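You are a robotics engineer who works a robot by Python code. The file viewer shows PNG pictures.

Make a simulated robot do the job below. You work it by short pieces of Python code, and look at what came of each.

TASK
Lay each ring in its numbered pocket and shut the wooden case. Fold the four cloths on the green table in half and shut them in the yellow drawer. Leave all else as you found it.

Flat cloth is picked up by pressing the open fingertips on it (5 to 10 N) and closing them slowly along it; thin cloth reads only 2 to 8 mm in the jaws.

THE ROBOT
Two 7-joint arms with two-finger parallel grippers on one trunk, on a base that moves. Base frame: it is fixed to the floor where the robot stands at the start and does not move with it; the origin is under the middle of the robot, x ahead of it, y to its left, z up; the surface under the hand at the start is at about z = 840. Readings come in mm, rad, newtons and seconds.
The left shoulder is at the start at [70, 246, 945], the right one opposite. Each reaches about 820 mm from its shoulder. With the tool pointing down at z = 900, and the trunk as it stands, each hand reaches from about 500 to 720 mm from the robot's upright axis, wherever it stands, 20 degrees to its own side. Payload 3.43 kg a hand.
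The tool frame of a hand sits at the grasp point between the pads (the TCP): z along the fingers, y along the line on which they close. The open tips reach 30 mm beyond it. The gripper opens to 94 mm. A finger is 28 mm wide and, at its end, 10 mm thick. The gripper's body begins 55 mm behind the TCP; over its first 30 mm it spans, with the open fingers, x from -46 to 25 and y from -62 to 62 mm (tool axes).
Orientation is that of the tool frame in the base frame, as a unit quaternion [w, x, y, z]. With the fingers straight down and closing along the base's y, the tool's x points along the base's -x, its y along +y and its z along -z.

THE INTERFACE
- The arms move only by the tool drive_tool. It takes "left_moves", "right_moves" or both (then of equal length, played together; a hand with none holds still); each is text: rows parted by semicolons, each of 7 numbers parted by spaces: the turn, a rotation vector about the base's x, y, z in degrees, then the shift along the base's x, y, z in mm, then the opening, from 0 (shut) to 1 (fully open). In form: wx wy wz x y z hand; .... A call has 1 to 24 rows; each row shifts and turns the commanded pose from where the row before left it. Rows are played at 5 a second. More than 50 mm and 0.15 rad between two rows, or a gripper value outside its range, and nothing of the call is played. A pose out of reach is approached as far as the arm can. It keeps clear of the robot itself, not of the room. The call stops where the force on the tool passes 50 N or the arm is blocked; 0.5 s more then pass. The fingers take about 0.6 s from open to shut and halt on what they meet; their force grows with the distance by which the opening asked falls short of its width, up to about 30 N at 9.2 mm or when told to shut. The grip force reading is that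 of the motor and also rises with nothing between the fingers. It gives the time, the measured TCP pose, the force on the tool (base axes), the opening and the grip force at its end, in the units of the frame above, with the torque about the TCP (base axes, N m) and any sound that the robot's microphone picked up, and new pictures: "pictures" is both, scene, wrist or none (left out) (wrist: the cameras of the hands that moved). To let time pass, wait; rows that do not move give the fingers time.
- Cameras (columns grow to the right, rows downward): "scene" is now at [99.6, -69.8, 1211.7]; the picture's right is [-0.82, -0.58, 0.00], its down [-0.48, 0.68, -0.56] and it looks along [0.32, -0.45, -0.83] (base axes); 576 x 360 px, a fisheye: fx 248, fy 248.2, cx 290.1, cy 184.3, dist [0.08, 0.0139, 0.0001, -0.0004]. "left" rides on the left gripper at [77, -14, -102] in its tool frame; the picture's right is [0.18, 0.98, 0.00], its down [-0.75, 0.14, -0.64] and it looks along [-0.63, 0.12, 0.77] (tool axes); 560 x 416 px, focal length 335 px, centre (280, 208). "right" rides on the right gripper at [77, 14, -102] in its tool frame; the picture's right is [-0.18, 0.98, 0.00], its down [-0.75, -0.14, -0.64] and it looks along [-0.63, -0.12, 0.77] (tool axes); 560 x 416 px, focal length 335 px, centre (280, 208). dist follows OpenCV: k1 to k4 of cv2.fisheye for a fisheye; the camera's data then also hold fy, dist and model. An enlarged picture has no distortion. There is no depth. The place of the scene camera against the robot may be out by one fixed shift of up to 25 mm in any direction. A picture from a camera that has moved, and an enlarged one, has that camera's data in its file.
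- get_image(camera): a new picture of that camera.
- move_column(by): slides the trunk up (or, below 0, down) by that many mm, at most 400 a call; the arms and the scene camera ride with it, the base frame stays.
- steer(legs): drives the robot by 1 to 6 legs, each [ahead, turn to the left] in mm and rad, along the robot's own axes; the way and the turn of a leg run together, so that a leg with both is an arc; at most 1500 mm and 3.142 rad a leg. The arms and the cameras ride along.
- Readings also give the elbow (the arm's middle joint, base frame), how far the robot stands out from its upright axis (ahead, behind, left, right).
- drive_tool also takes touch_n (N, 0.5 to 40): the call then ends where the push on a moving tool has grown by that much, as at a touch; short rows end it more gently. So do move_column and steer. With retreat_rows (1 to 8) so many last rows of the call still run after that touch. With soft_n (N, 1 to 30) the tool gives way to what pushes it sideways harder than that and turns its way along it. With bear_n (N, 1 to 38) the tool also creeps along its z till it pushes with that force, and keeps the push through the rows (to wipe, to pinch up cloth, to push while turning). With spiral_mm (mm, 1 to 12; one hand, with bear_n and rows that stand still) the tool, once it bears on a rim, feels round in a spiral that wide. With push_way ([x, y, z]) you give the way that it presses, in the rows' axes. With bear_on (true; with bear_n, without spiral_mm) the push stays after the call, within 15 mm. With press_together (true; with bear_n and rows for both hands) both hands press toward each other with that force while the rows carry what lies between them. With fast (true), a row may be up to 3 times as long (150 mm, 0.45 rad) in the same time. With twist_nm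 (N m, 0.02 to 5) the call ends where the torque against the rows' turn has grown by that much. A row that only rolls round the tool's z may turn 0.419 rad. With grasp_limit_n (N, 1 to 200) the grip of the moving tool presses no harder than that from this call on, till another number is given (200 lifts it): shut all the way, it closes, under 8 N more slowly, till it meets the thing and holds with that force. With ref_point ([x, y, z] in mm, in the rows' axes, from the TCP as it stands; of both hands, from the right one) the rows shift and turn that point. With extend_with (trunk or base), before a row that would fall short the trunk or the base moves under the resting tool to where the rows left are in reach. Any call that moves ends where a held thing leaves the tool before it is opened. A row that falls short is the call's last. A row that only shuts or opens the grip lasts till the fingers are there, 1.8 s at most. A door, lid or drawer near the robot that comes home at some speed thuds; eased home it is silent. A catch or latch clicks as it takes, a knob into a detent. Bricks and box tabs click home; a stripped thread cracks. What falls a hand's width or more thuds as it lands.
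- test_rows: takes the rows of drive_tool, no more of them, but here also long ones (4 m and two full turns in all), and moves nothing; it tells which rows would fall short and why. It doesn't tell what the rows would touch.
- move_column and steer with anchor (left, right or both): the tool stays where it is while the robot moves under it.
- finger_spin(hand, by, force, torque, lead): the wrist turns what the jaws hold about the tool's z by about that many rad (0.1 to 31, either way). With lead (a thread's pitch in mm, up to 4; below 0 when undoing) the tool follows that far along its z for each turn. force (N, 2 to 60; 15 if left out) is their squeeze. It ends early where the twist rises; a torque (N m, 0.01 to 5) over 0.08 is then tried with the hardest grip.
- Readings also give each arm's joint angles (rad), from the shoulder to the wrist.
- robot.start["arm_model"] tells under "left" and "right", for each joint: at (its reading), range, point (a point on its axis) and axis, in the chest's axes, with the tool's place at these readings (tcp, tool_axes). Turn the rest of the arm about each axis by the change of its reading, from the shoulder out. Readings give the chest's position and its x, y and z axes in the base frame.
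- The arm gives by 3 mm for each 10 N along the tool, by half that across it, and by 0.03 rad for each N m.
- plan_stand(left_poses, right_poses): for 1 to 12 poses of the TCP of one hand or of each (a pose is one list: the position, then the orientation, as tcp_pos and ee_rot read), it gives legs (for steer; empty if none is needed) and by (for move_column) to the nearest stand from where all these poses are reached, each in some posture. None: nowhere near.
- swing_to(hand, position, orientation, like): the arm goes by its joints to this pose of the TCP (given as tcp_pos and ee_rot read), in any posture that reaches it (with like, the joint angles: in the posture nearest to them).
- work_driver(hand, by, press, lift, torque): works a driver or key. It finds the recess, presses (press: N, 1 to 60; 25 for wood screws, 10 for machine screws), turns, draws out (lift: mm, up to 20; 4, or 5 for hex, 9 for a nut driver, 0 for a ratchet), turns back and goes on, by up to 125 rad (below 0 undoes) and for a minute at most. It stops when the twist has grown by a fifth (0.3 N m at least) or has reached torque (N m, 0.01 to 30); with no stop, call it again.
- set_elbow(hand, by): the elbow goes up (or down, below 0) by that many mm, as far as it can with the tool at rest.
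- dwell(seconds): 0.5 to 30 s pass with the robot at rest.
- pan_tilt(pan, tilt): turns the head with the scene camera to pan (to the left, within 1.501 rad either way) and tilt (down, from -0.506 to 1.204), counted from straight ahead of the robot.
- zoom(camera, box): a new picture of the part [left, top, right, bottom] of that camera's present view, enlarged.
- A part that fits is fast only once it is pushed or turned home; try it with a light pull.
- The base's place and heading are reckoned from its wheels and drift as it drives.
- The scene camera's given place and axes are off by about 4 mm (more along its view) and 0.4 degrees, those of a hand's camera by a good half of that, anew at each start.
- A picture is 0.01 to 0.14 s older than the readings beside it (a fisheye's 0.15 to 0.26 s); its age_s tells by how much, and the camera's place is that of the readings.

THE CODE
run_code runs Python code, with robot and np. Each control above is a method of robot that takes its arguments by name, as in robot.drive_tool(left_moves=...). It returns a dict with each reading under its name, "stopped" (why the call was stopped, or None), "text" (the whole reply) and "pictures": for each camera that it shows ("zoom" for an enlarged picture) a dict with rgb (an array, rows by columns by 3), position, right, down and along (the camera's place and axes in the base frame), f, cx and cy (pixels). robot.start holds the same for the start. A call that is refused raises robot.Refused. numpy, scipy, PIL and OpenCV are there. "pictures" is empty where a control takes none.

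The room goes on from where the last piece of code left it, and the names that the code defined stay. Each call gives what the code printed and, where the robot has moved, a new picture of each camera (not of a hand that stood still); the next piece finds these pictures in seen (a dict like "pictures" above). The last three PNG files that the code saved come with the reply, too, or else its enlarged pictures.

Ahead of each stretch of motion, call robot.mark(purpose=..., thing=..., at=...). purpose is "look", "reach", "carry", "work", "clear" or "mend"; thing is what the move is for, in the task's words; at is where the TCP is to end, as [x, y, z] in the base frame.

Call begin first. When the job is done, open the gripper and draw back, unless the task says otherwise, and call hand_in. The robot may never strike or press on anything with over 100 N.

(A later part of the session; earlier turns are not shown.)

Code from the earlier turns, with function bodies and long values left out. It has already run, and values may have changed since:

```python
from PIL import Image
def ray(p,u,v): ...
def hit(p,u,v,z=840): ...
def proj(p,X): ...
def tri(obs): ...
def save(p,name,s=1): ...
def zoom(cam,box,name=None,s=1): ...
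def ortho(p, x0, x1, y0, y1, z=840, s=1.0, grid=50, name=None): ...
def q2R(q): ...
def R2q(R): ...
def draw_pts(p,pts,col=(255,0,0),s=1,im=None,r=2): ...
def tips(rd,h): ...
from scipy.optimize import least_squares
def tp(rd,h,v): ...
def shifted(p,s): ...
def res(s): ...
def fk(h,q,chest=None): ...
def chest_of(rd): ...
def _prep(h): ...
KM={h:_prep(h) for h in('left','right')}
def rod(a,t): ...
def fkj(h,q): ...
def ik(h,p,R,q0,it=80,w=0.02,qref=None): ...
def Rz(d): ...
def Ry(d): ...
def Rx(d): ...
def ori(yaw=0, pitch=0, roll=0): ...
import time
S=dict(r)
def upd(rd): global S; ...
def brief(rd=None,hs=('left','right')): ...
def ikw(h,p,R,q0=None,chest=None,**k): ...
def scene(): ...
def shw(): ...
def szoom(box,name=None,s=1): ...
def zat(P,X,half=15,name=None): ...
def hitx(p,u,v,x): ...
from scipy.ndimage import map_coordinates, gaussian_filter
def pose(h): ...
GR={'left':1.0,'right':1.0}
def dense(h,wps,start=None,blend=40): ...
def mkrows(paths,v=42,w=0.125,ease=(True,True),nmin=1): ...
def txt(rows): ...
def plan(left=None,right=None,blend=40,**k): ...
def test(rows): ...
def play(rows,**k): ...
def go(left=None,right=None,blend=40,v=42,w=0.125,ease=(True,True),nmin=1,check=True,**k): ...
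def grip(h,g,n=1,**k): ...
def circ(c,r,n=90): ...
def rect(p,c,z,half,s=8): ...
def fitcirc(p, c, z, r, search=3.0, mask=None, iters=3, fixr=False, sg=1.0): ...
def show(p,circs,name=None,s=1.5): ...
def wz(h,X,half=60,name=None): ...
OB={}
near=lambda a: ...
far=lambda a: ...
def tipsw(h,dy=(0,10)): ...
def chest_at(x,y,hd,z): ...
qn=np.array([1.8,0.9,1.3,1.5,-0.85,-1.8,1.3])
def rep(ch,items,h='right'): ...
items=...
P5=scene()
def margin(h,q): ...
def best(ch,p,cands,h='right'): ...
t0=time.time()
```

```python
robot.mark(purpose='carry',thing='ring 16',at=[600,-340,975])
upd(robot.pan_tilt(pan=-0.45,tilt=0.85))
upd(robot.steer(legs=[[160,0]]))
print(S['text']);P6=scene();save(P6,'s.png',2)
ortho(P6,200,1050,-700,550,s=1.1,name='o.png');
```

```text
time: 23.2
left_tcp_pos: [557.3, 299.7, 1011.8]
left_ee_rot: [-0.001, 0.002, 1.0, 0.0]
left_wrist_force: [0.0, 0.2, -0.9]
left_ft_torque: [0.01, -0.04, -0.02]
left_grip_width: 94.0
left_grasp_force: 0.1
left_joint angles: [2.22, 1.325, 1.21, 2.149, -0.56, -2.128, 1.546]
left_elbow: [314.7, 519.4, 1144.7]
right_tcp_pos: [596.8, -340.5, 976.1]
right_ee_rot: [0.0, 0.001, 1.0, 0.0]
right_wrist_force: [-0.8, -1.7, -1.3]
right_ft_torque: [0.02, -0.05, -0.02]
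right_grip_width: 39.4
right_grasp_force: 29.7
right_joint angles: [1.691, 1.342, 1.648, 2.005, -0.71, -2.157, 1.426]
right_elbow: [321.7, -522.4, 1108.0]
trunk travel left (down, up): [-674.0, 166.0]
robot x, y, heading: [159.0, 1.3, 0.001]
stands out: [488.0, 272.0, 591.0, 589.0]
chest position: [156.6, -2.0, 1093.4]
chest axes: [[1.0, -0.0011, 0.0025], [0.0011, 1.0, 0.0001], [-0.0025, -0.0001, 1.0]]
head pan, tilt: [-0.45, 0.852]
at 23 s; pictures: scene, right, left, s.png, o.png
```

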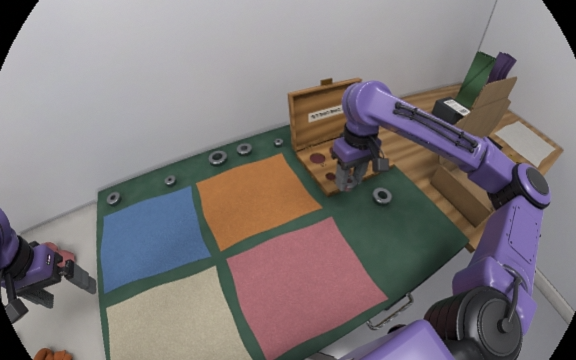

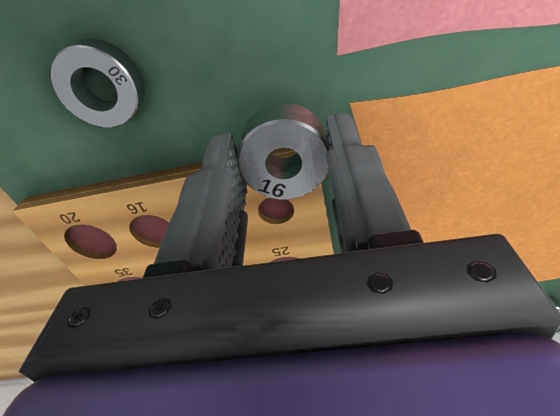

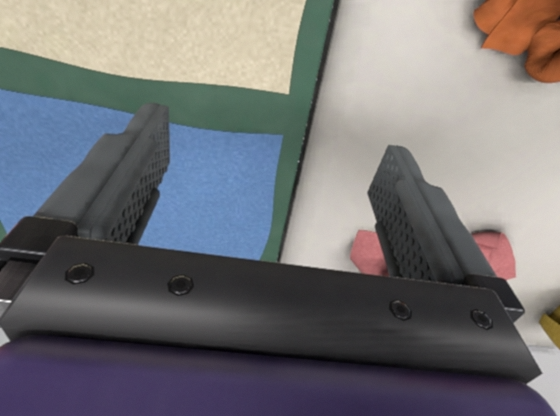

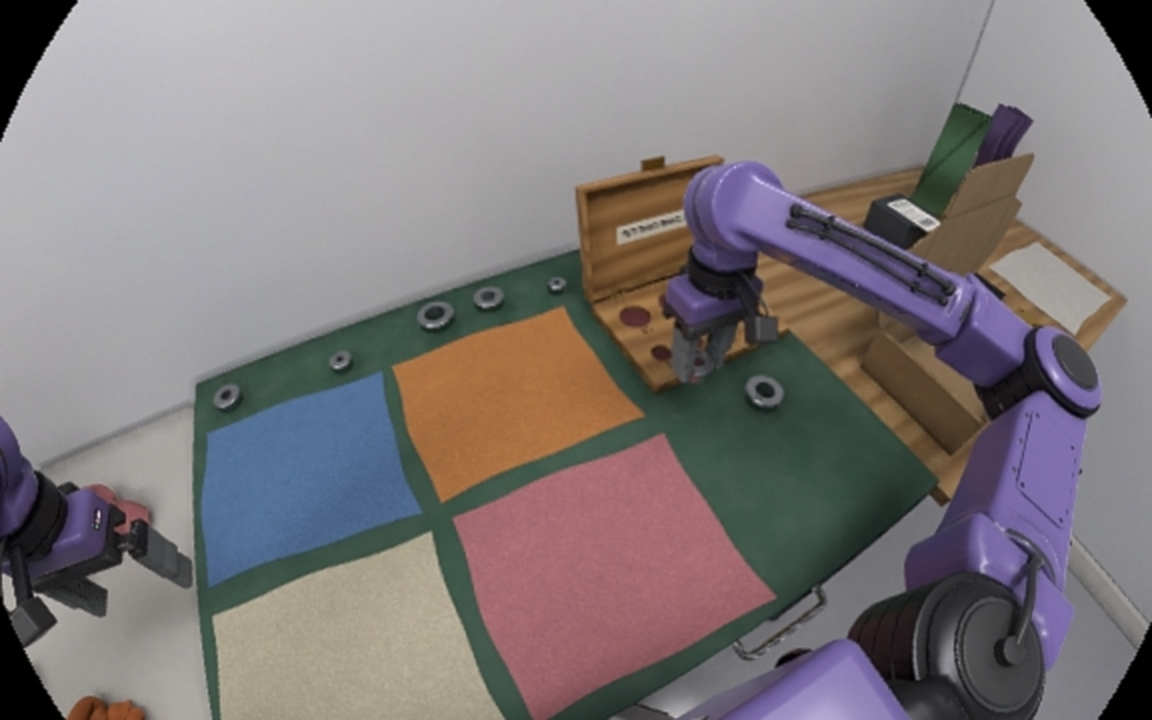

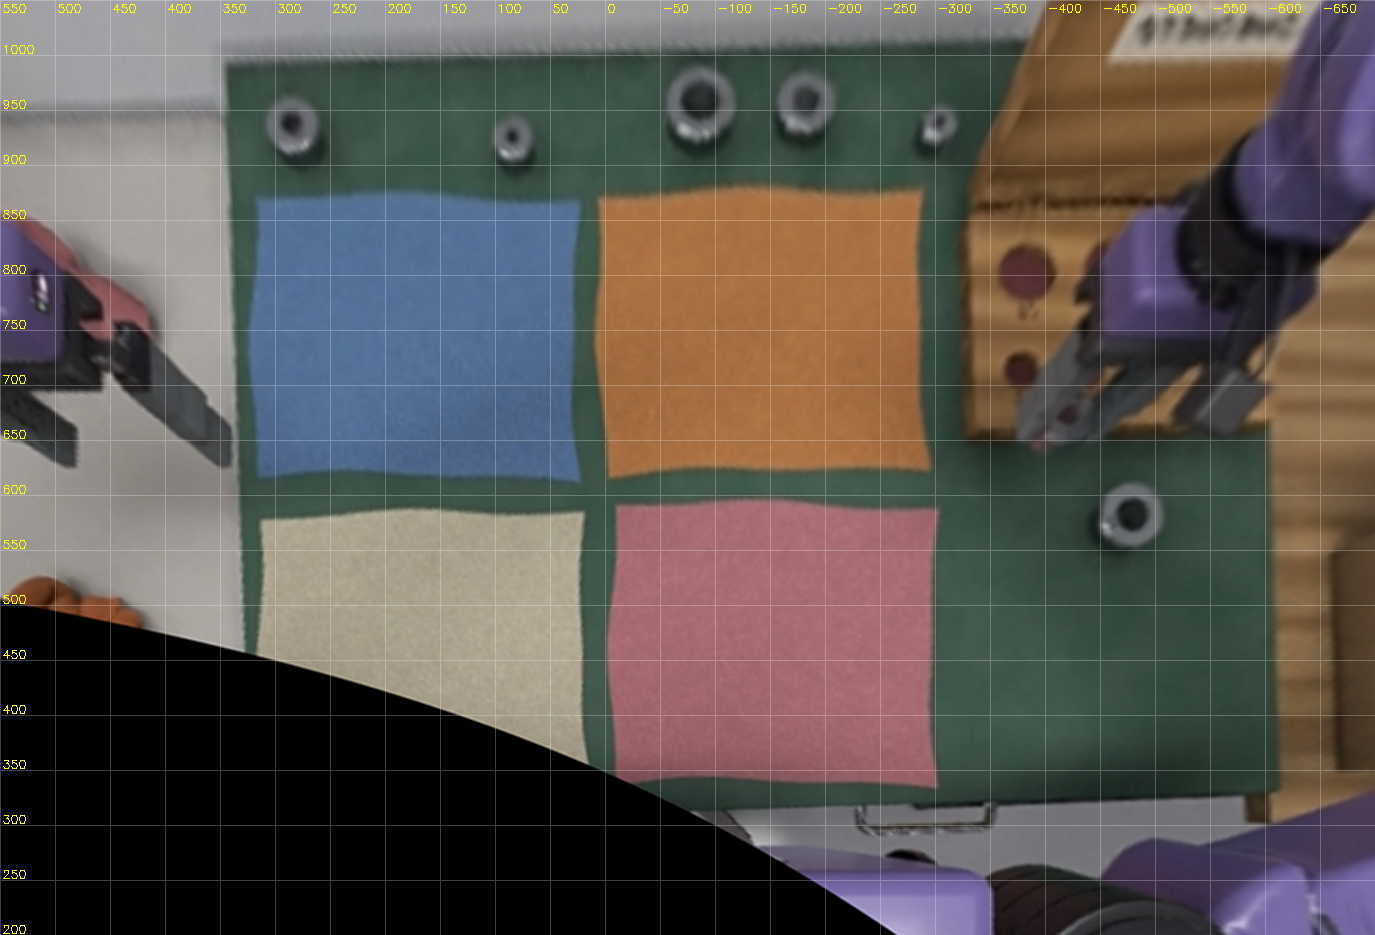

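```python
o20=wz('right',[706,-541,852],50);o10=wz('right',[700,-363,852],50);o30=wz('right',[575,-459,856],60)
OB['r30']=[o30];OB['p20']=[o20];OB['p10']=[o10]
for z in(848,852,856):
    print(z,fitcirc(o20,[708,-541],z,23.3,search=6,iters=5),fitcirc(o10,[702,-363],z,15.8,search=6,iters=5),fitcirc(o30,[575,-459],z,15,search=6,iters=5))
robot.mark(purpose='carry',thing='ring 16',at=[707,-479,890])
go(right=[([680,-445,960],None,0),([705,-479,918],ori(0),0)])
brief(hs=['right'])
o=wz('right',[705,-479,870],80,'a.png');OB['p16']=[o]
```

```text
848 (array([ 711.7 , -544.02,   24.77]), 0.2818801113289222, 0.725) (array([ 705.7 , -364.19,   17.2 ]), 0.2994358053257802, 0.775) (array([ 575.  , -456.9 ,   16.33]), 0.26758412513884444, 0.7916666666666666)
852 (array([ 708.85, -541.17,   23.47]), 0.2798959678012167, 0.6833333333333333) (array([ 705.72, -364.52,   13.99]), 0.3523591216808981, 0.7) (array([ 573.22, -455.63,   16.33]), 0.39864317890023404, 0.675)
856 (array([ 712.37, -545.12,   23.51]), 0.05496361936332406, 1.0) (array([ 706.43, -364.76,   15.94]), 0.052171255208580014, 0.9333333333333333) (array([ 579.32, -463.56,   15.  ]), 0.0011285359967692088, 1.0)
NOTE: ["right joints allow a turn about the tool's z of: [2.269, -3.84]"]
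right [ 708.4 -479.1  917.7] z [-0.  0. -1.] y [0. 1. 0.] w 39.4 gf 29.7 F [-0.1, -1.0, -2.0] q [ 1.54  1.16  1.66  1.31 -0.94 -1.99  0.81]
base [159.0, 1.3, 0.001] chest [159.7, 0.2, 1093.0] t 25.0 []
at 25 s; pictures: scene, right, a.png
```

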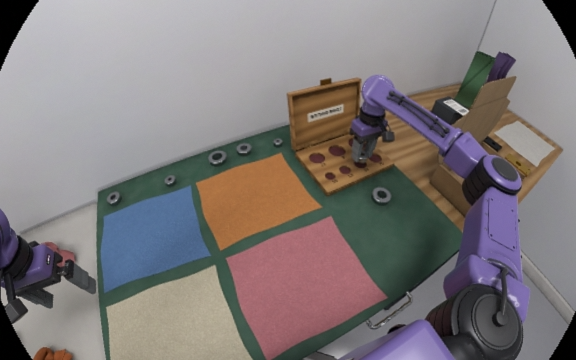

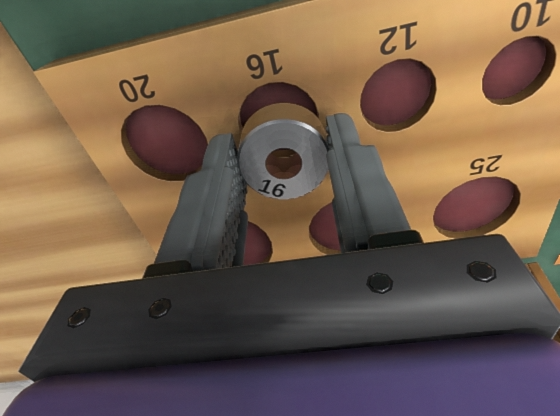

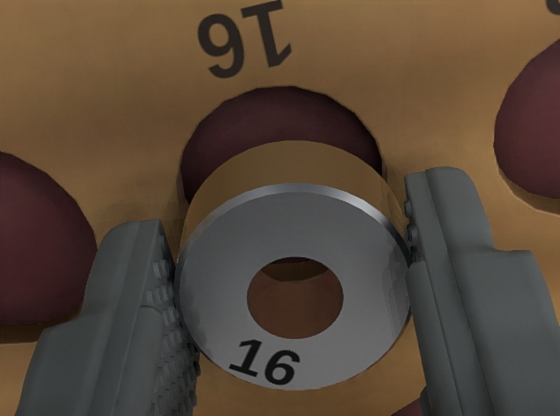

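```python
def arc(c,hw): return lambda a:np.abs(((a-c+np.pi)%(2*np.pi))-np.pi)<hw
def fitz(p,c,z,r,search=4,mask=None):
    # the height at which the circle has its known radius
    f=np.array([c[0],c[1],r]);o=p['position']
    for k in range(3):
        f,e,i=fitcirc(p,f,z,r,search=search if k==0 else 1.0,mask=mask,iters=4 if k==0 else 2,fixr=False)
        s=r/f[2];X=o+(np.array([f[0],f[1],z])-o)*s;f=np.array([X[0],X[1],r]);z=X[2]
    return X,e,i
o12=wz('right',[708,-420,856],55);o10=wz('right',[706,-364,856],50);o20=wz('right',[712,-545,856],60);o25=wz('right',[791,-368,856],60)
print('12',fitz(o12,[708,-420],856,18.5));print('10',fitz(o10,[706,-364],856,16));print('20',fitz(o20,[712,-545],856,23.5,mask=arc(-1.9,2.0)));print('25',fitz(o25,[791,-368],856,26))
for z in (854,856,858): print('16',z,fitcirc(o,[710,-481],z,21,search=3,mask=arc(np.pi,1.4),fixr=True))
X,e,i=fitz(o,[708,-478],897,8);print('ring',X,e,i,X-pose('right')[0])
for z in (X[2]-18,X[2]-19,X[2]-20): print('bottom',z,fitcirc(o,X,z,20,search=1.5,mask=arc(np.pi,0.8),fixr=True))
```

```text
12 (array([ 706.1 , -419.03,  856.2 ]), 0.054196703872708696, 1.0)
10 (array([ 704.45, -363.21,  856.04]), 0.05044294469525212, 1.0)
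20 (array([ 710.05, -543.58,  855.95]), 0.07503819145625279, 1.0)
25 (array([ 790.75, -367.64,  855.87]), 0.10444385968040137, 0.9166666666666666)
16 854 (array([ 708.64, -480.  ,   21.  ]), 0.07377610925777134, 1.0)
16 856 (array([ 708.03, -479.84,   21.  ]), 0.05632508699214256, 1.0)
16 858 (array([ 707.41, -479.65,   21.  ]), 0.07728557998271057, 1.0)
ring [ 708.51 -477.56  896.33] 0.0005744742193276586 1.0 [  0.11   1.54 -21.37]
bottom 878.3325748432528 (array([ 708.65, -477.62,   20.  ]), 0.04904264001167036, 1.0)
bottom 877.3325748432528 (array([ 709.04, -477.73,   20.  ]), 0.04845662058760425, 1.0)
bottom 876.3325748432528 (array([ 709.42, -477.81,   20.  ]), 0.05539736508325532, 1.0)
at 25 s; pictures: 085_zoom.png, 087_zoom.png, 089_zoom.png
```

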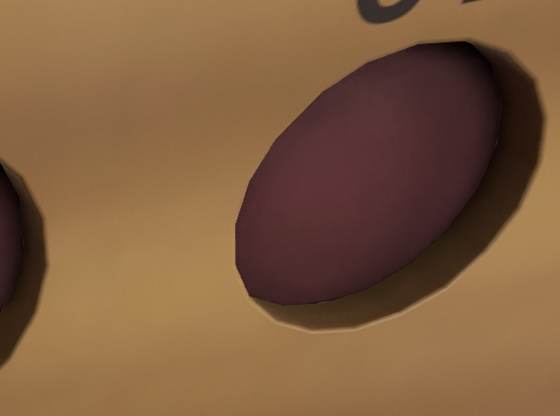

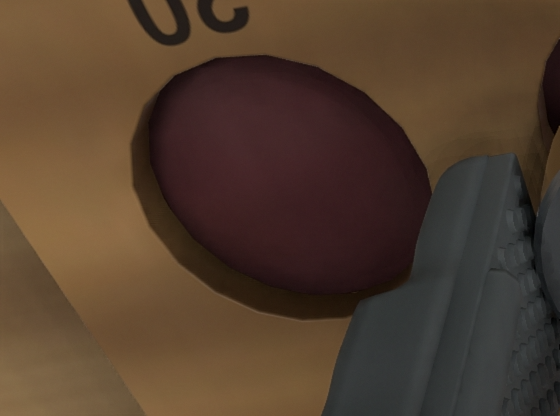

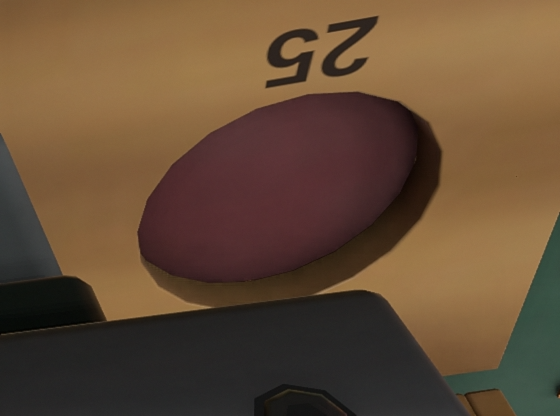

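```python
def rel(h,rows,**k): return play({h:np.array([[0,0,0,*r_[:3],r_[3] if len(r_)>3 else GR[h]] for r_ in rows],float)},**k)
p0=pose('right')[0]
rel('right',[[-0.5,-2.3,-8],[0,0,-7],[0,0,-4],[0,0,-3],[0,0,-3],[0,0,-3],[0,0,-2],[0,0,-2]],touch_n=4)
brief(hs=['right']);print(pose('right')[0]-p0)
o=wz('right',[708,-479,865],80,'a.png')
print(fitz(o,pose('right')[0]+[0.1,1.5,0],pose('right')[0][2]-21.4,8))
```

```text
STOPPED: stopped in row 8 (right hand): the force on the tool changed by as much as was asked; the commanded pose now lies on the row's line, as far along as the tool got
NOTE: ["right joints allow a turn about the tool's z of: [2.269, -3.84]", "stopped in row 8 (right hand): the force on the tool changed by as much as was asked; the commanded pose now lies on the row's line, as far along as the tool got"]
right [ 706.9 -480.   889.7] z [-0.  0. -1.] y [ 0.  1. -0.] w 39.4 gf 30.0 F [-0.4, -1.0, 0.6] q [ 1.5   1.16  1.63  1.31 -0.99 -1.9   0.76]
base [159.0, 1.3, 0.001] chest [159.4, 0.4, 1093.0] t 27.4 []
[ -1.5  -0.9 -28. ]
(array([ 707.68, -480.51,  869.06]), 0.0004061997884621249, 1.0)
at 27 s; pictures: scene, right, a.png
```

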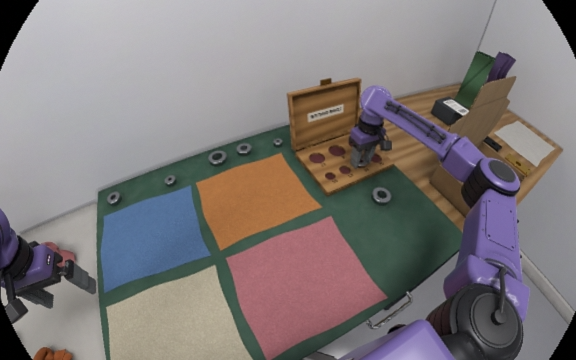

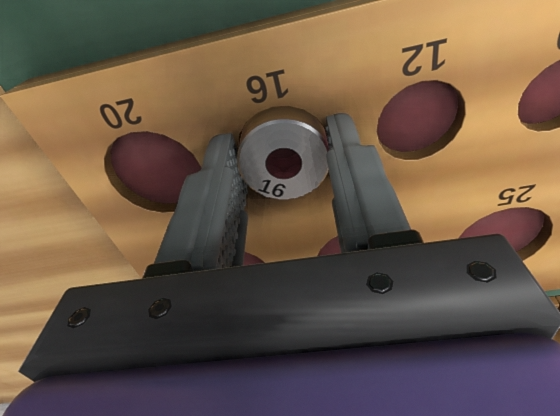

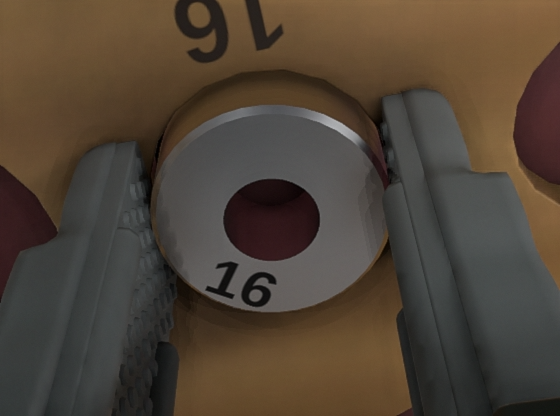

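```python
OD={10:30,12:35,16:40,20:45,25:50,30:55,35:60}
_play=play
def play(rows,**k):
    n=len(next(iter(rows.values())));m=int(np.ceil(n/24));sz=int(np.ceil(n/m))
    for i in range(0,n,sz):
        rd=upd(robot.drive_tool(**{h+'_moves':txt(a[i:i+sz]) for h,a in rows.items()},**k))
        for h,a in rows.items(): GR[h]=float(a[i:i+sz][-1,6])
        extra=[l for l in rd['text'].split('\n') if not any(l.startswith(x) for x in('time','left_','right_','trunk travel','robot x','stands out','chest','head pan','right joints','left joints','stopped in'))]
        if extra: print('NOTE:',extra)
        if rd.get('stopped'): break
    return rd
def tcp_for(c,yaw,pitch,depth=10.0):
    R=ori(yaw,pitch);ahead=np.interp(pitch,[0,12,25],[14,9,5]);fw=Rz(yaw)@[1,0,0]
    return np.array(c,float)-ahead*fw-[0,0,depth]-R@np.array([14,1.4,30]),R
def blank(): Image.new('RGB',(8,8)).save('blank.png')
def meas_ring(n,c,name=None,search=6):
    o=wz('right',c,75,name);f,e,i=fitcirc(o,c,c[2],n/2,search=min(search,n/2-1),iters=5,fixr=True)
    X,e,i=fitz(o,f,c[2],n/2,search=1.5);print('ring',n,X,round(e,3),i);return X,i
PK={10:[704.5,-363.2,856],12:[706.1,-419,856],16:[708,-479.8,856],20:[710,-543.6,856],25:[790.7,-367.6,856],30:[793.4,-446.2,856],35:[796.4,-532,856]}
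robot.mark(purpose='clear',thing='ring 16',at=[700,-479,925])
grip('right',0.5)
t,R=tcp_for([577,-462,856],0,10)
robot.mark(purpose='reach',thing='ring 30',at=t.tolist())
p=pose('right')[0]
go(right=[(p+[0,0,45],None,0.55),(t+[20,0,52],R,0.75),(t+[0,0,35],R,0.78)],blend=25)
brief(hs=['right'])
X,i=meas_ring(30,[577,-462,856],'a.png')
```

```text
right [ 576.  -463.5  913.2] z [ 0.17  0.   -0.99] y [-0.  1. -0.] w 72.9 gf 0.1 F [-0.9, -0.5, 0.8] q [ 1.59  1.72  1.57  2.03 -1.09 -1.72  0.84]
base [159.0, 1.3, 0.001] chest [159.6, 0.2, 1093.0] t 30.1 []
ring 30 [ 578.83 -462.92  856.02] 0.001 1.0
at 30 s; pictures: scene, right, a.png
```

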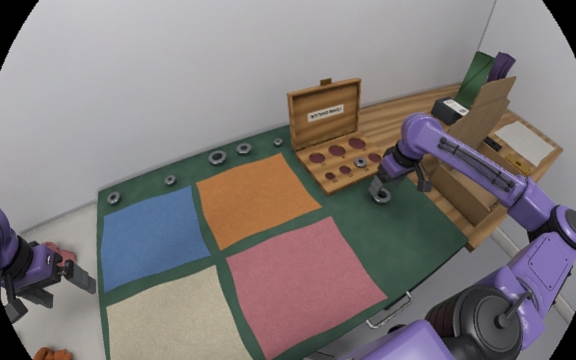

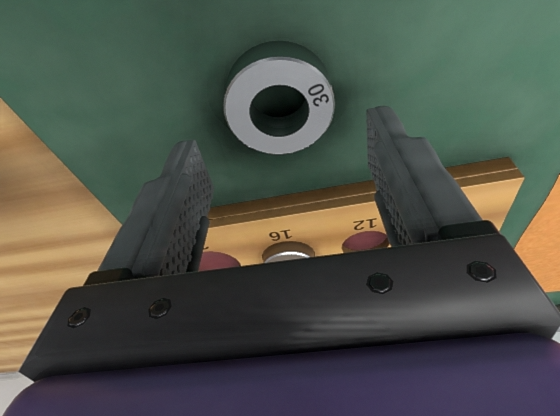

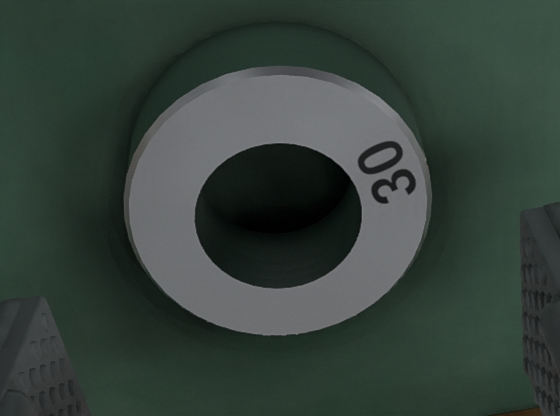

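```python
def pick(n,X,yaw,pitch,depth=10.0):
    t,R=tcp_for(X,yaw,pitch,depth)
    robot.mark(purpose='reach',thing='ring %d'%n,at=t.tolist())
    go(right=[(t,R,(OD[n]+12)/94)],v=22)
    grip('right',0.0);brief(hs=['right'])
    assert abs(S['right_grip_width']-OD[n])<3.5
def hover(n,yaw,pitch,via,up=41,depth=10.0,blend=40):
    t,R=tcp_for(np.array(PK[n])+[0,0,13],yaw,pitch,depth)
    robot.mark(purpose='carry',thing='ring %d'%n,at=t.tolist())
    go(right=via+[(t+[0,0,up-13],R,0)],blend=blend);brief(hs=['right'])
def fine(n,yaw,name='a.png',hw=1.3):
    p,R=pose('right');c=p+R@np.array([14,1.4,30]);pitch=np.degrees(np.arccos(-R[2,2]))
    c=c+np.interp(pitch,[0,12,25],[14,9,5])*(Rz(yaw)@[1,0,0])+[0,0,10]
    X,i=meas_ring(n,c,None,search=4)
    o=wz('right',(X+PK[n])/2,100)
    d=o['position']-X;a0=np.arctan2(d[1],d[0]);r_=OD[n]/2+1
    f,e,i=fitcirc(o,PK[n],856,r_,search=4,mask=arc(a0,hw),fixr=True,iters=4)
    show(o,[((f[0],f[1],856),r_),(X,n/2)],name,s=2)
    print('pocket',f,round(e,2),i,'shift',f[:2]-X[:2],'down',X[2]-869)
    return f[:2]-X[:2],X[2]-869,i
pick(30,X,0,10)
p=pose('right')[0]
hover(30,0,10,[(p+[0,0,50],None,0),([740,-448,935],None,0)])
sh,dn,i=fine(30,0)
```

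```text
right [ 576.4 -464.2  879.3] z [ 0.18  0.   -0.98] y [-0.  1. -0.] w 53.2 gf 29.6 F [-0.6, 0.7, 1.6] q [ 1.57  1.72  1.5   2.02 -1.19 -1.59  0.78]
base [159.0, 1.3, 0.001] chest [159.4, 0.3, 1093.0] t 32.4 []
right [ 791.6 -447.   917.8] z [ 0.17 -0.   -0.98] y [0.01 1.   0.  ] w 53.2 gf 30.0 F [0.7, -0.4, -2.7] q [ 1.56  0.94  1.62  1.08 -1.09 -1.73  0.67]
base [159.0, 1.3, 0.001] chest [159.7, -0.0, 1092.8] t 34.6 []
ring 30 [ 796.16 -445.01  894.95] 0.05 1.0
pocket [ 792.91 -447.18   28.5 ] 0.09 1.0 shift [-3.25 -2.17] down 25.9455605709328
at 35 s; pictures: scene, right, a.png
```

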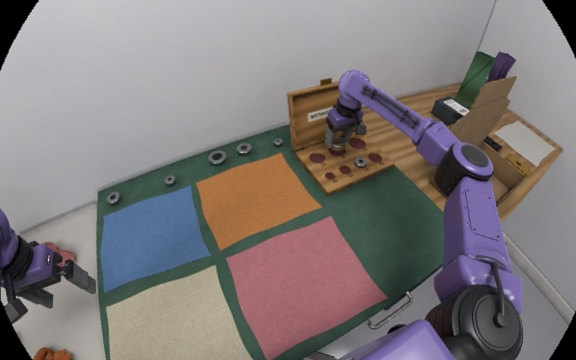

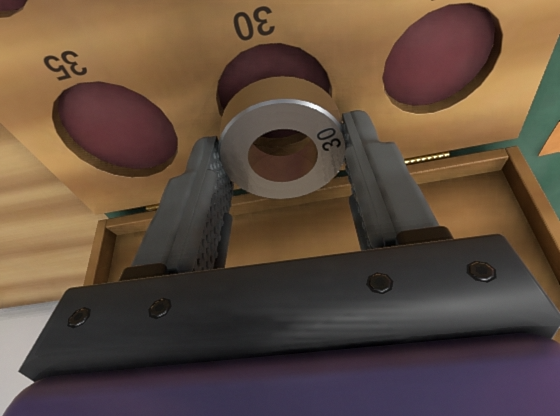

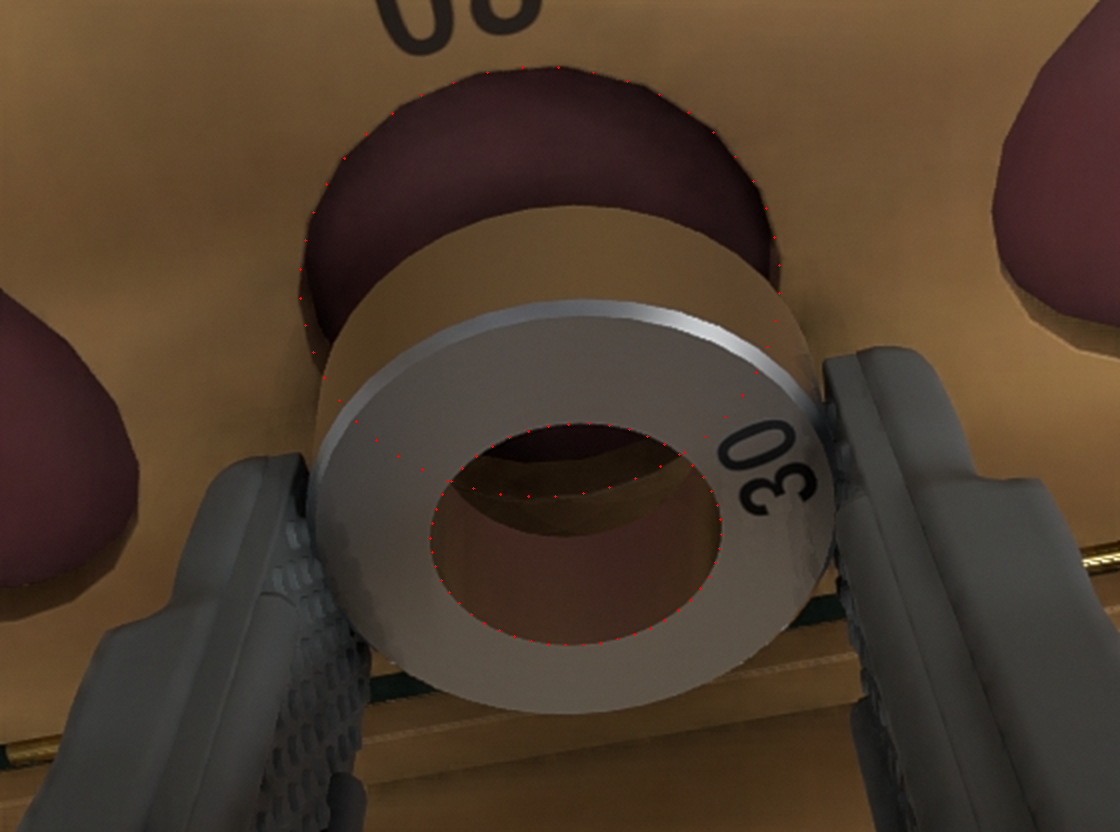

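```python
def edgepts(p,c,r,search=1.0,n=120):
    im=gaussian_filter(p['rgb'].astype(float),(1,1,0));a=np.linspace(0,2*np.pi,n,endpoint=False);d=np.arange(-search,search+.01,0.02);rr=r+d
    X=np.stack([c[0]+rr[None]*np.cos(a)[:,None],c[1]+rr[None]*np.sin(a)[:,None],np.full((n,len(d)),c[2])],-1)
    uv=proj(p,X);val=np.stack([map_coordinates(im[...,k],[uv[...,1],uv[...,0]],order=1,mode='nearest') for k in range(3)],-1)
    g=np.linalg.norm(np.gradient(gaussian_filter(val,(0,6,0),mode='nearest'),axis=1),axis=-1)
    return X[np.arange(n),g.argmax(1)]
def fit5(p,c,r):
    E=edgepts(p,c,r);o=p['position'];D=E-o
    def f(v):
        nn=np.array([v[3],v[4],1.]);s=((v[:3]-o)@nn)/(D@nn);return np.linalg.norm(o+D*s[:,None]-v[:3],axis=1)-r
    so=least_squares(f,[*c,0,0],loss='cauchy',f_scale=0.05);return so.x[:3],so.x[3:],np.median(np.abs(f(so.x)))
def meas_ring(n,c,name=None,search=6):
    o=wz('right',c,75,name);f,e,i=fitcirc(o,c,c[2],n/2,search=min(search,n/2-1),iters=5,fixr=True)
    X,e,i=fitz(o,f,c[2],n/2,search=1.5);X5,nn,e5=fit5(o,X,n/2)
    print('ring',n,X,round(e,3),i,'| 5dof',X5,'tilt deg',np.degrees(nn),round(e5,3));global LASTN;LASTN=nn;return X5,i
def fine(n,yaw,name='a.png',hw=1.3):
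    p,R=pose('right');c=p+R@np.array([14,1.4,30]);pitch=np.degrees(np.arccos(-R[2,2]))
    c=c+np.interp(pitch,[0,12,25],[14,9,5])*(Rz(yaw)@[1,0,0])+[0,0,10]
    X,i=meas_ring(n,c,None,search=4);B=X[:2]-17*LASTN
    o=wz('right',(X+PK[n])/2,100)
    d=o['position']-X;a0=np.arctan2(d[1],d[0]);r_=OD[n]/2+1
    f,e,i=fitcirc(o,PK[n],856,r_,search=4,mask=arc(a0,hw),fixr=True,iters=4)
    show(o,[((f[0],f[1],856),r_),(X,n/2)],name,s=2)
    print('pocket',f,round(e,2),i,'shift',f[:2]-B,'down',X[2]-869)
    return f[:2]-B,X[2]-869,i
sh,dn,i=fine(30,0)
```

```text
ring 30 [ 796.16 -445.01  894.95] 0.049 1.0 | 5dof [ 795.88 -444.96  895.29] tilt deg [0.46 0.41] 0.012
pocket [ 792.91 -447.18   28.5 ] 0.09 1.0 shift [-2.83 -2.1 ] down 26.29312118320297
at 35 s; pictures: a.png
```

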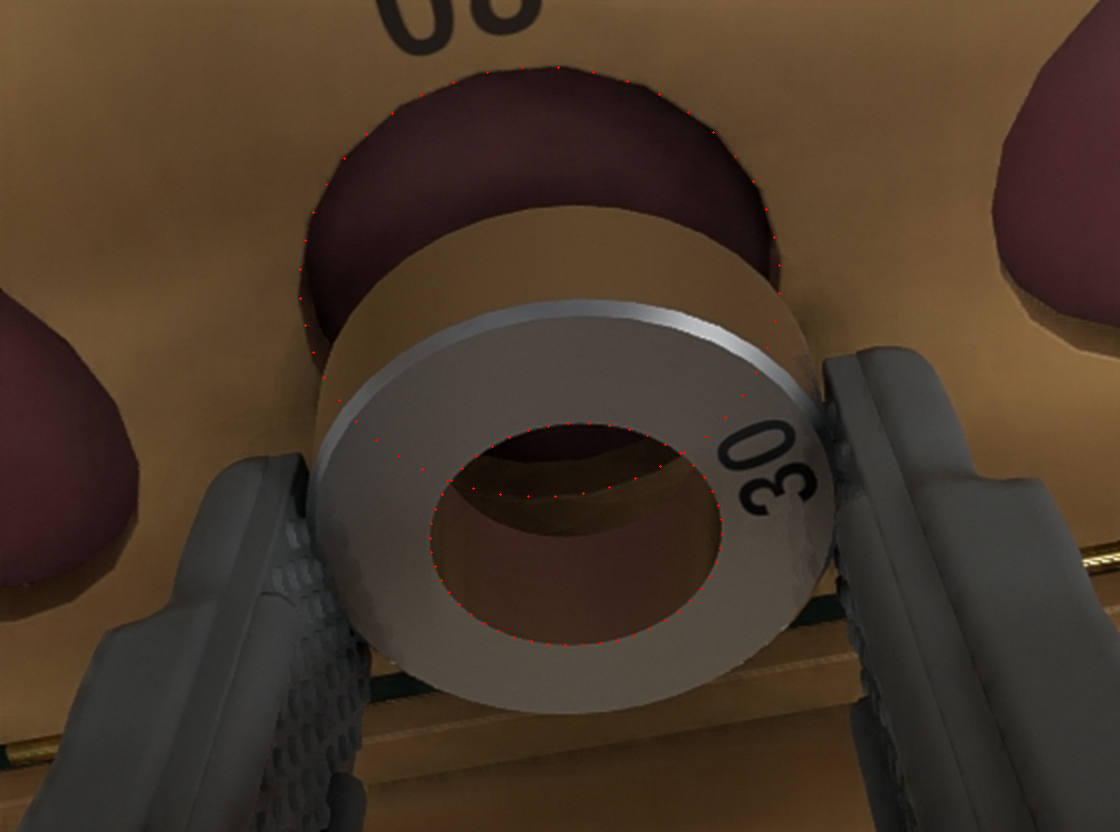

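```python
def insert(n,sh,dn):
    p0=pose('right')[0];tot=dn+4.5
    st=[8,7];rest=tot-15;k=int(np.ceil(rest/3.0));st+=[rest/k]*k
    rows=[[0,0,-s] for s in st];rows[0][0]=sh[0];rows[0][1]=sh[1]
    rel('right',rows,touch_n=4.5);brief(hs=['right']);d=pose('right')[0]-p0;print('moved',d,'wanted',sh,-dn)
    X,i=meas_ring(n,[PK[n][0],PK[n][1],869+dn+d[2]],'a.png',search=4)
    return X
X=insert(30,sh,dn)
```

```text
STOPPED: stopped in row 8 (right hand): the force on the tool changed by as much as was asked; the commanded pose now lies on the row's line, as far along as the tool got
right [ 789.7 -449.6  892.8] z [ 0.17  0.   -0.99] y [0.01 1.   0.  ] w 53.2 gf 29.9 F [-1.5, 3.2, -0.6] q [ 1.5   0.95  1.65  1.09 -1.13 -1.67  0.65]
base [159.0, 1.3, 0.001] chest [159.8, 0.4, 1092.4] t 37.2 []
moved [ -1.9  -2.6 -25. ] wanted [-2.83 -2.1 ] -26.29312118320297
ring 30 [ 791.55 -447.83  869.21] 0.049 1.0 | 5dof [ 791.24 -447.77  869.58] tilt deg [0.49 0.32] 0.015
at 37 s; pictures: scene, right, a.png
```

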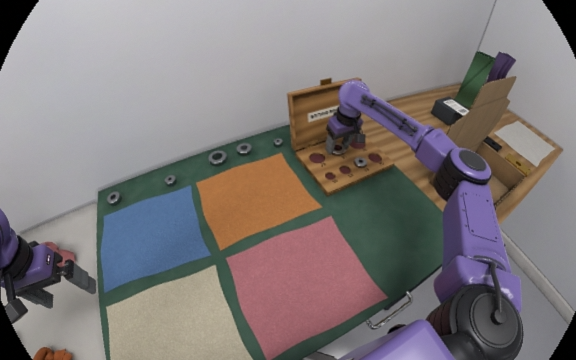

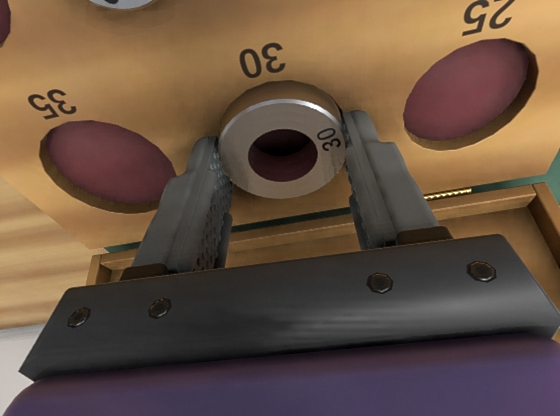

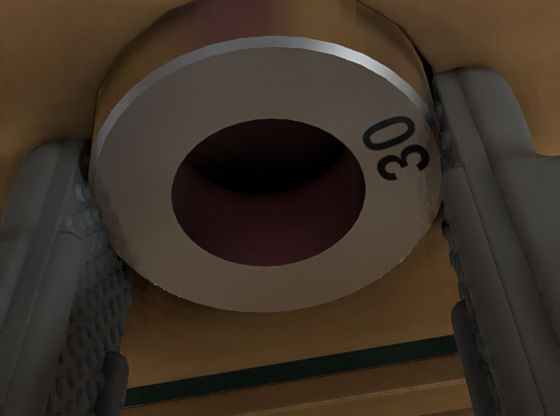

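```python
robot.mark(purpose='clear',thing='ring 30',at=[690,-415,965])
grip('right',(55+7)/94)
p=pose('right')[0]
go(right=[(p+[0,0,45],None,0.7),([690,-415,965],ori(-20,15),0.85)],blend=25)
robot.mark(purpose='reach',thing='ring 35',at=[830,-58,965])
upd(robot.steer(legs=[[0,np.radians(33)]]))
brief();P7=scene();save(P7,'s.png',2)
ortho(P7,200,1050,-700,550,s=1.1,name='o.png');
```

```text
left [ 327.4  469.8 1009.7] z [-0. -0. -1.] y [-0.55  0.84 -0.  ] w 94.0 gf 0.0 F [0.0, 0.2, -0.1] q [ 2.22  1.32  1.21  2.15 -0.56 -2.13  1.55]
right [833.  -52.2 965.7] z [ 0.26  0.06 -0.96] y [-0.24  0.97 -0.  ] w 80.3 gf 0.1 F [0.1, 0.6, -0.8] q [ 1.67  1.3   1.61  1.76 -1.13 -1.83  1.37]
base [158.5, 2.5, 0.58] chest [159.8, 0.1, 1092.2] t 42.6 []
at 43 s; pictures: scene, right, left, s.png, o.png
```

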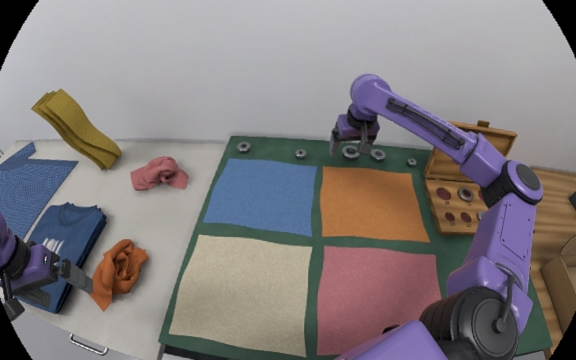

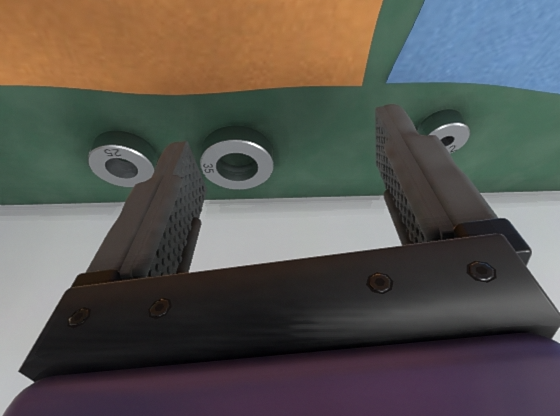

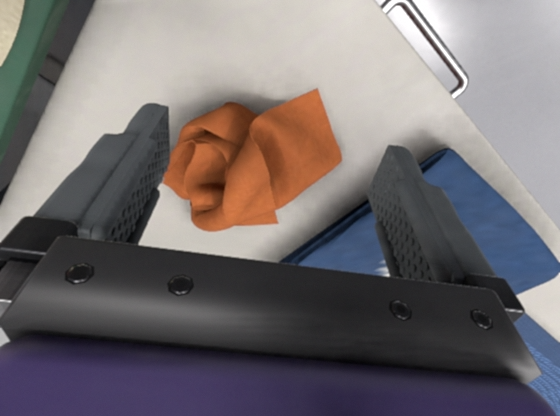

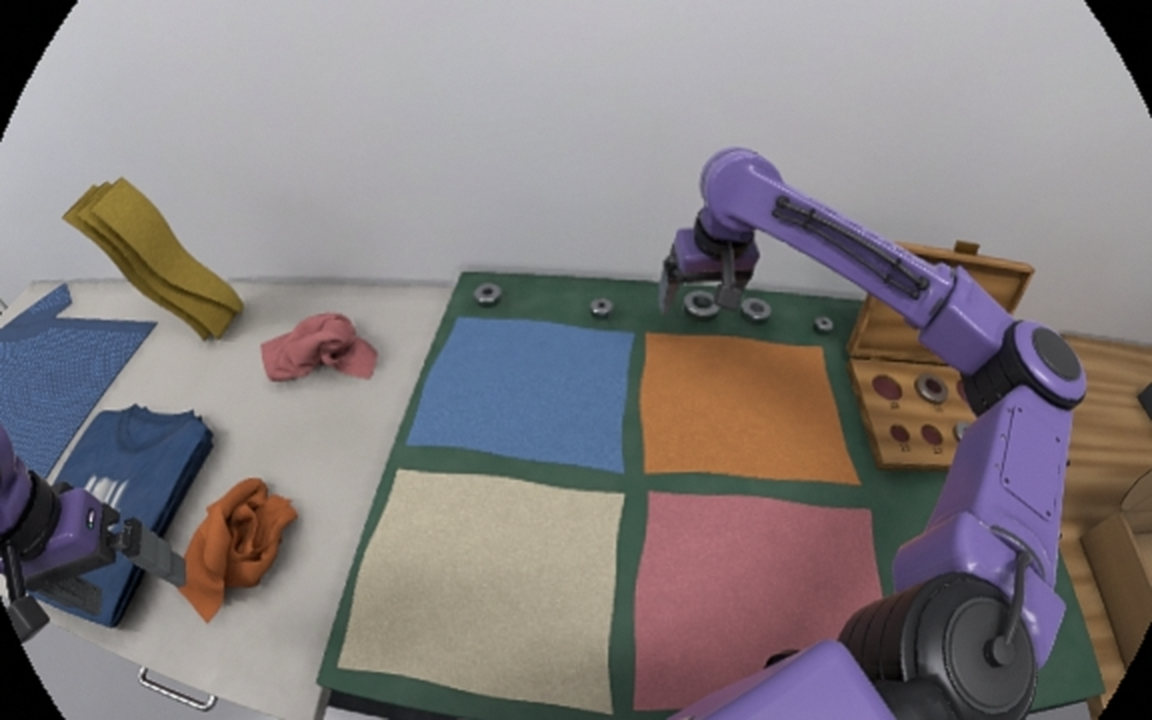

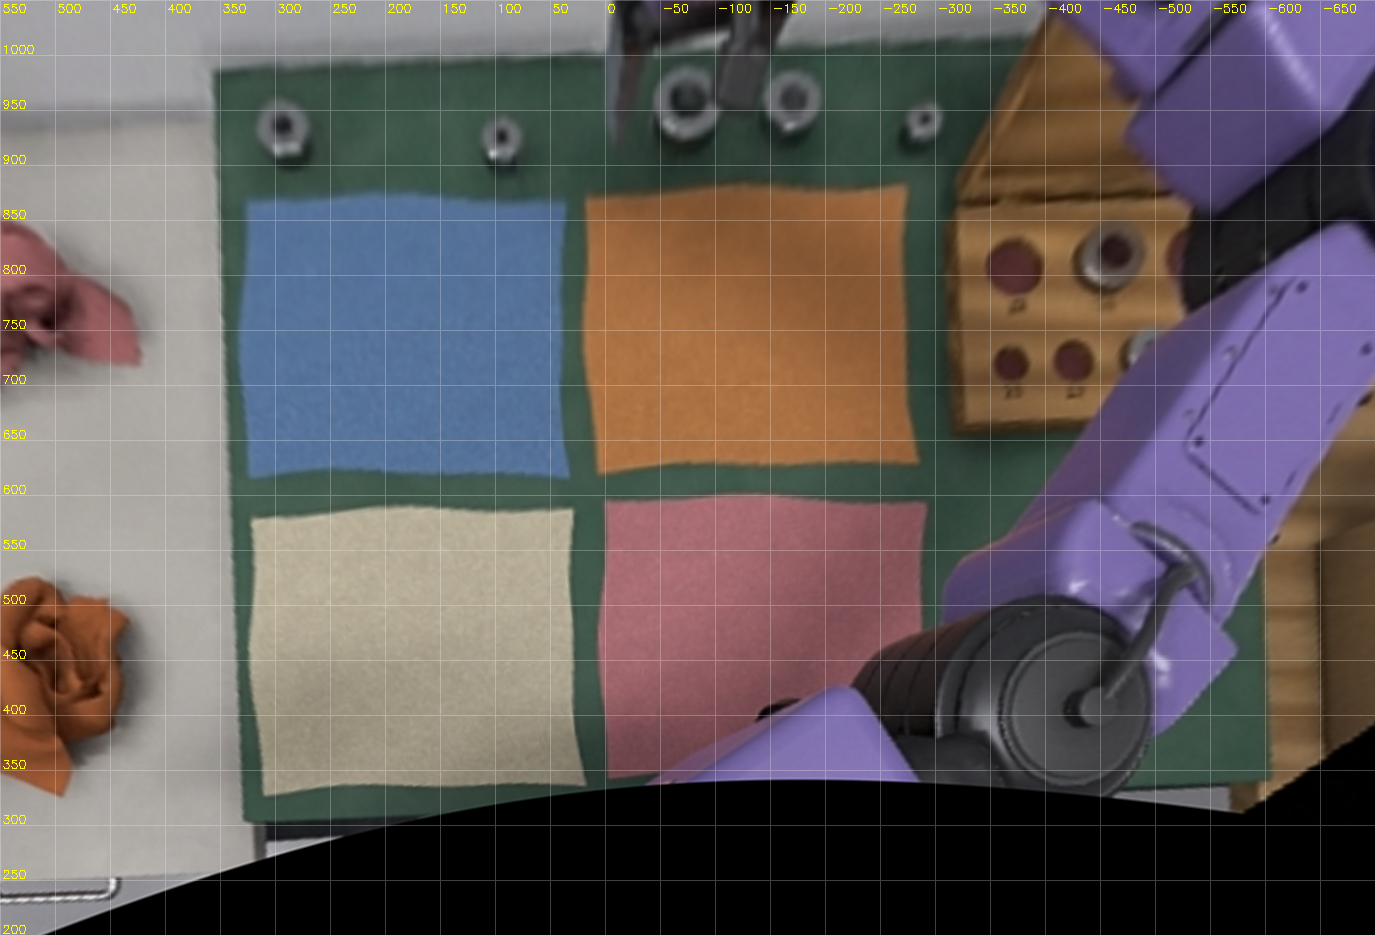

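```python
pw=seen['right']
RG={}
for n,uv in((35,(237,164)),(25,(121,168))):
    c=hit(pw,*uv,856);RG[n],i=meas_ring(n,c)
# the other rings and the pockets, from the scene camera, against ring 35 and 25
SC={}
for n,c in((20,[915,283]),(12,[903,90]),(35,[934,-72]),(25,[936,-165]),(10,[917,-280])):
    zz=zat(P7,[*c,853],15);f,e,i=fitcirc(zz,c,853,OD[n]/2-0.5,search=8,iters=6,fixr=True);f,e,i=fitcirc(zz,f,853,n/2,search=2.5,iters=3);SC[n]=f;print(n,f,round(e,2),i)
for n in(25,10,12):
    c=np.array(PK[n])+[5,8,0];zz=zat(P7,c,15);f,e,i=fitcirc(zz,c,853,OD[n]/2+1,search=7,iters=6);SC['p%d'%n]=f;print('p',n,f,round(e,2),i)
```

```text
ring 35 [942.74 -77.52 855.73] 0.048 1.0 | 5dof [942.43 -77.49 856.01] tilt deg [0.17 0.  ] 0.027
ring 25 [ 944.5  -170.99  856.08] 0.047 1.0 | 5dof [ 944.63 -171.05  855.97] tilt deg [-0.04  0.02] 0.027
20 [918.78 285.57   9.96] 0.05 1.0
12 [908.92  91.31   5.91] 0.05 1.0
35 [940.96 -74.04  17.43] 0.05 1.0
25 [ 942.81 -167.29   12.5 ] 0.05 1.0
10 [ 914.88 -282.65    6.05] 0.34 0.7166666666666667
p 25 [ 793.98 -363.39   25.81] 0.1 1.0
p 10 [ 708.36 -360.04   15.84] 0.05 1.0
p 12 [ 710.58 -415.43   18.36] 0.05 1.0
at 43 s; pictures: 133_zoom.png, 134_zoom.png, 135_zoom.png
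```

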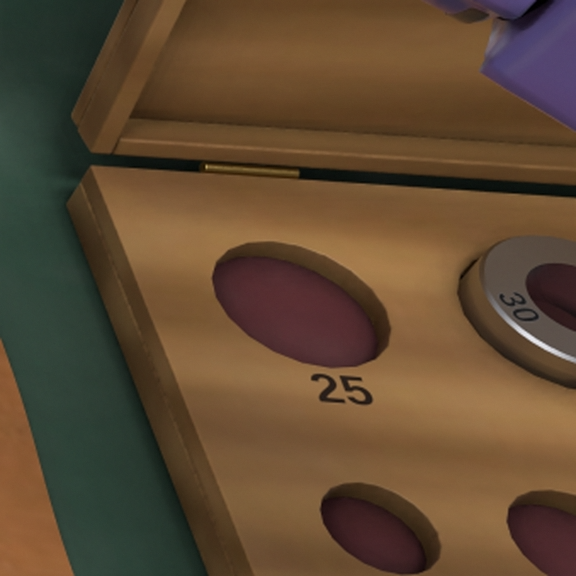

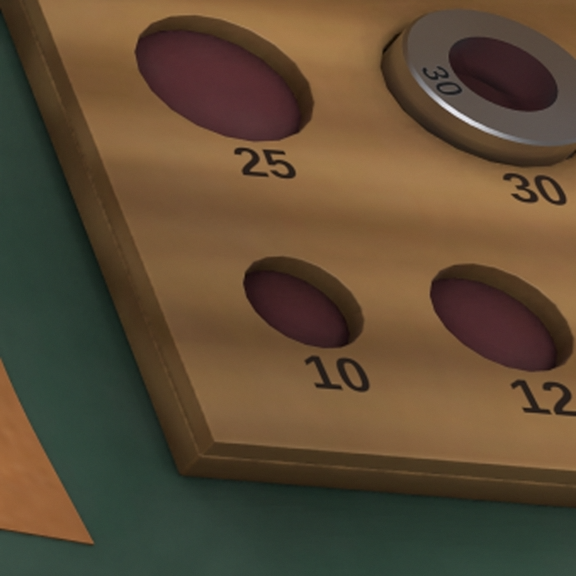

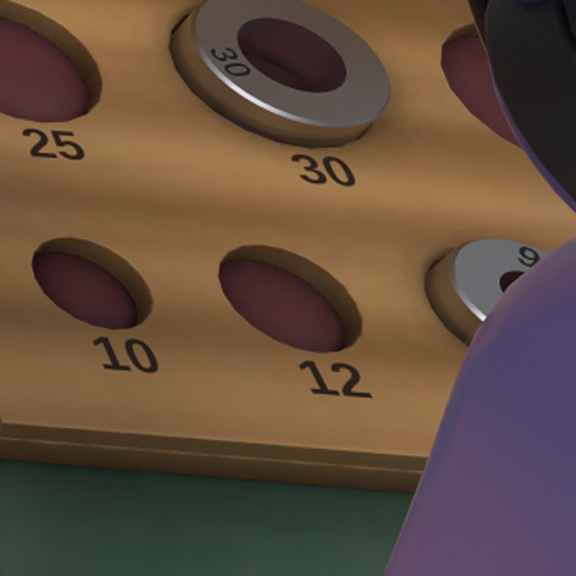

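```python
for n in PK: PK[n]=(np.array(PK[n])+[5.3,0,0]).tolist()
for n in(20,12): RG[n]=np.array([SC[n][0]+1.6,SC[n][1]-3.6,856])
def approach(n,yaw,pitch,via=[],blend=40,off=None,extra=16):
    t,R=tcp_for(RG[n],yaw,pitch)
    robot.mark(purpose='reach',thing='ring %d'%n,at=t.tolist())
    go(right=via+[(t+([0,0,32] if off is None else np.array(off)),R,(OD[n]+extra)/94)],blend=blend);brief(hs=['right'])
    X,i=meas_ring(n,RG[n],'b.png');assert i>0.9 and np.linalg.norm(X-RG[n])<8
    return X
X=approach(35,3,12)
pick(35,X,3,12)
p=pose('right')[0]
hover(35,-8,12,[(p+[-5,0,55],None,0),([765,-250,955],None,0),([765,-490,945],None,0)],blend=70)
sh,dn,i=fine(35,-8)
```

```text
right [941.3 -80.3 911.2] z [ 0.2   0.01 -0.98] y [-0.06  1.    0.  ] w 76.7 gf 0.0 F [0.1, -0.1, 0.6] q [ 1.6   1.06  1.54  1.16 -1.17 -1.68  1.16]
base [158.5, 2.5, 0.58] chest [159.7, 0.5, 1092.2] t 44.4 []
ring 35 [941.26 -78.18 857.06] 0.005 1.0 | 5dof [941.2  -78.17 857.15] tilt deg [0.14 0.16] 0.014
right [940.5 -79.6 880.2] z [ 0.21  0.01 -0.98] y [-0.05  1.   -0.  ] w 59.5 gf 30.1 F [-0.6, -0.4, 0.1] q [ 1.52  1.06  1.56  1.17 -1.22 -1.61  1.15]
base [158.5, 2.5, 0.58] chest [159.6, 0.3, 1092.3] t 46.7 []
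right [ 799.  -532.5  917.9] z [ 0.21 -0.03 -0.98] y [ 0.14  0.99 -0.  ] w 59.5 gf 29.8 F [0.3, 0.4, -2.6] q [ 1.81  1.99  1.5   1.25 -1.16 -1.77  0.53]
base [158.5, 2.5, 0.58] chest [159.9, -0.0, 1092.0] t 50.6 []
ring 35 [ 799.88 -533.02  894.11] 0.048 1.0 | 5dof [ 799.94 -533.01  894.05] tilt deg [0.04 0.36] 0.018
pocket [ 799.66 -527.3    31.  ] 0.1 1.0 shift [-0.27  5.82] down 25.045227329770228
at 51 s; pictures: scene, right, b.png, a.png
```

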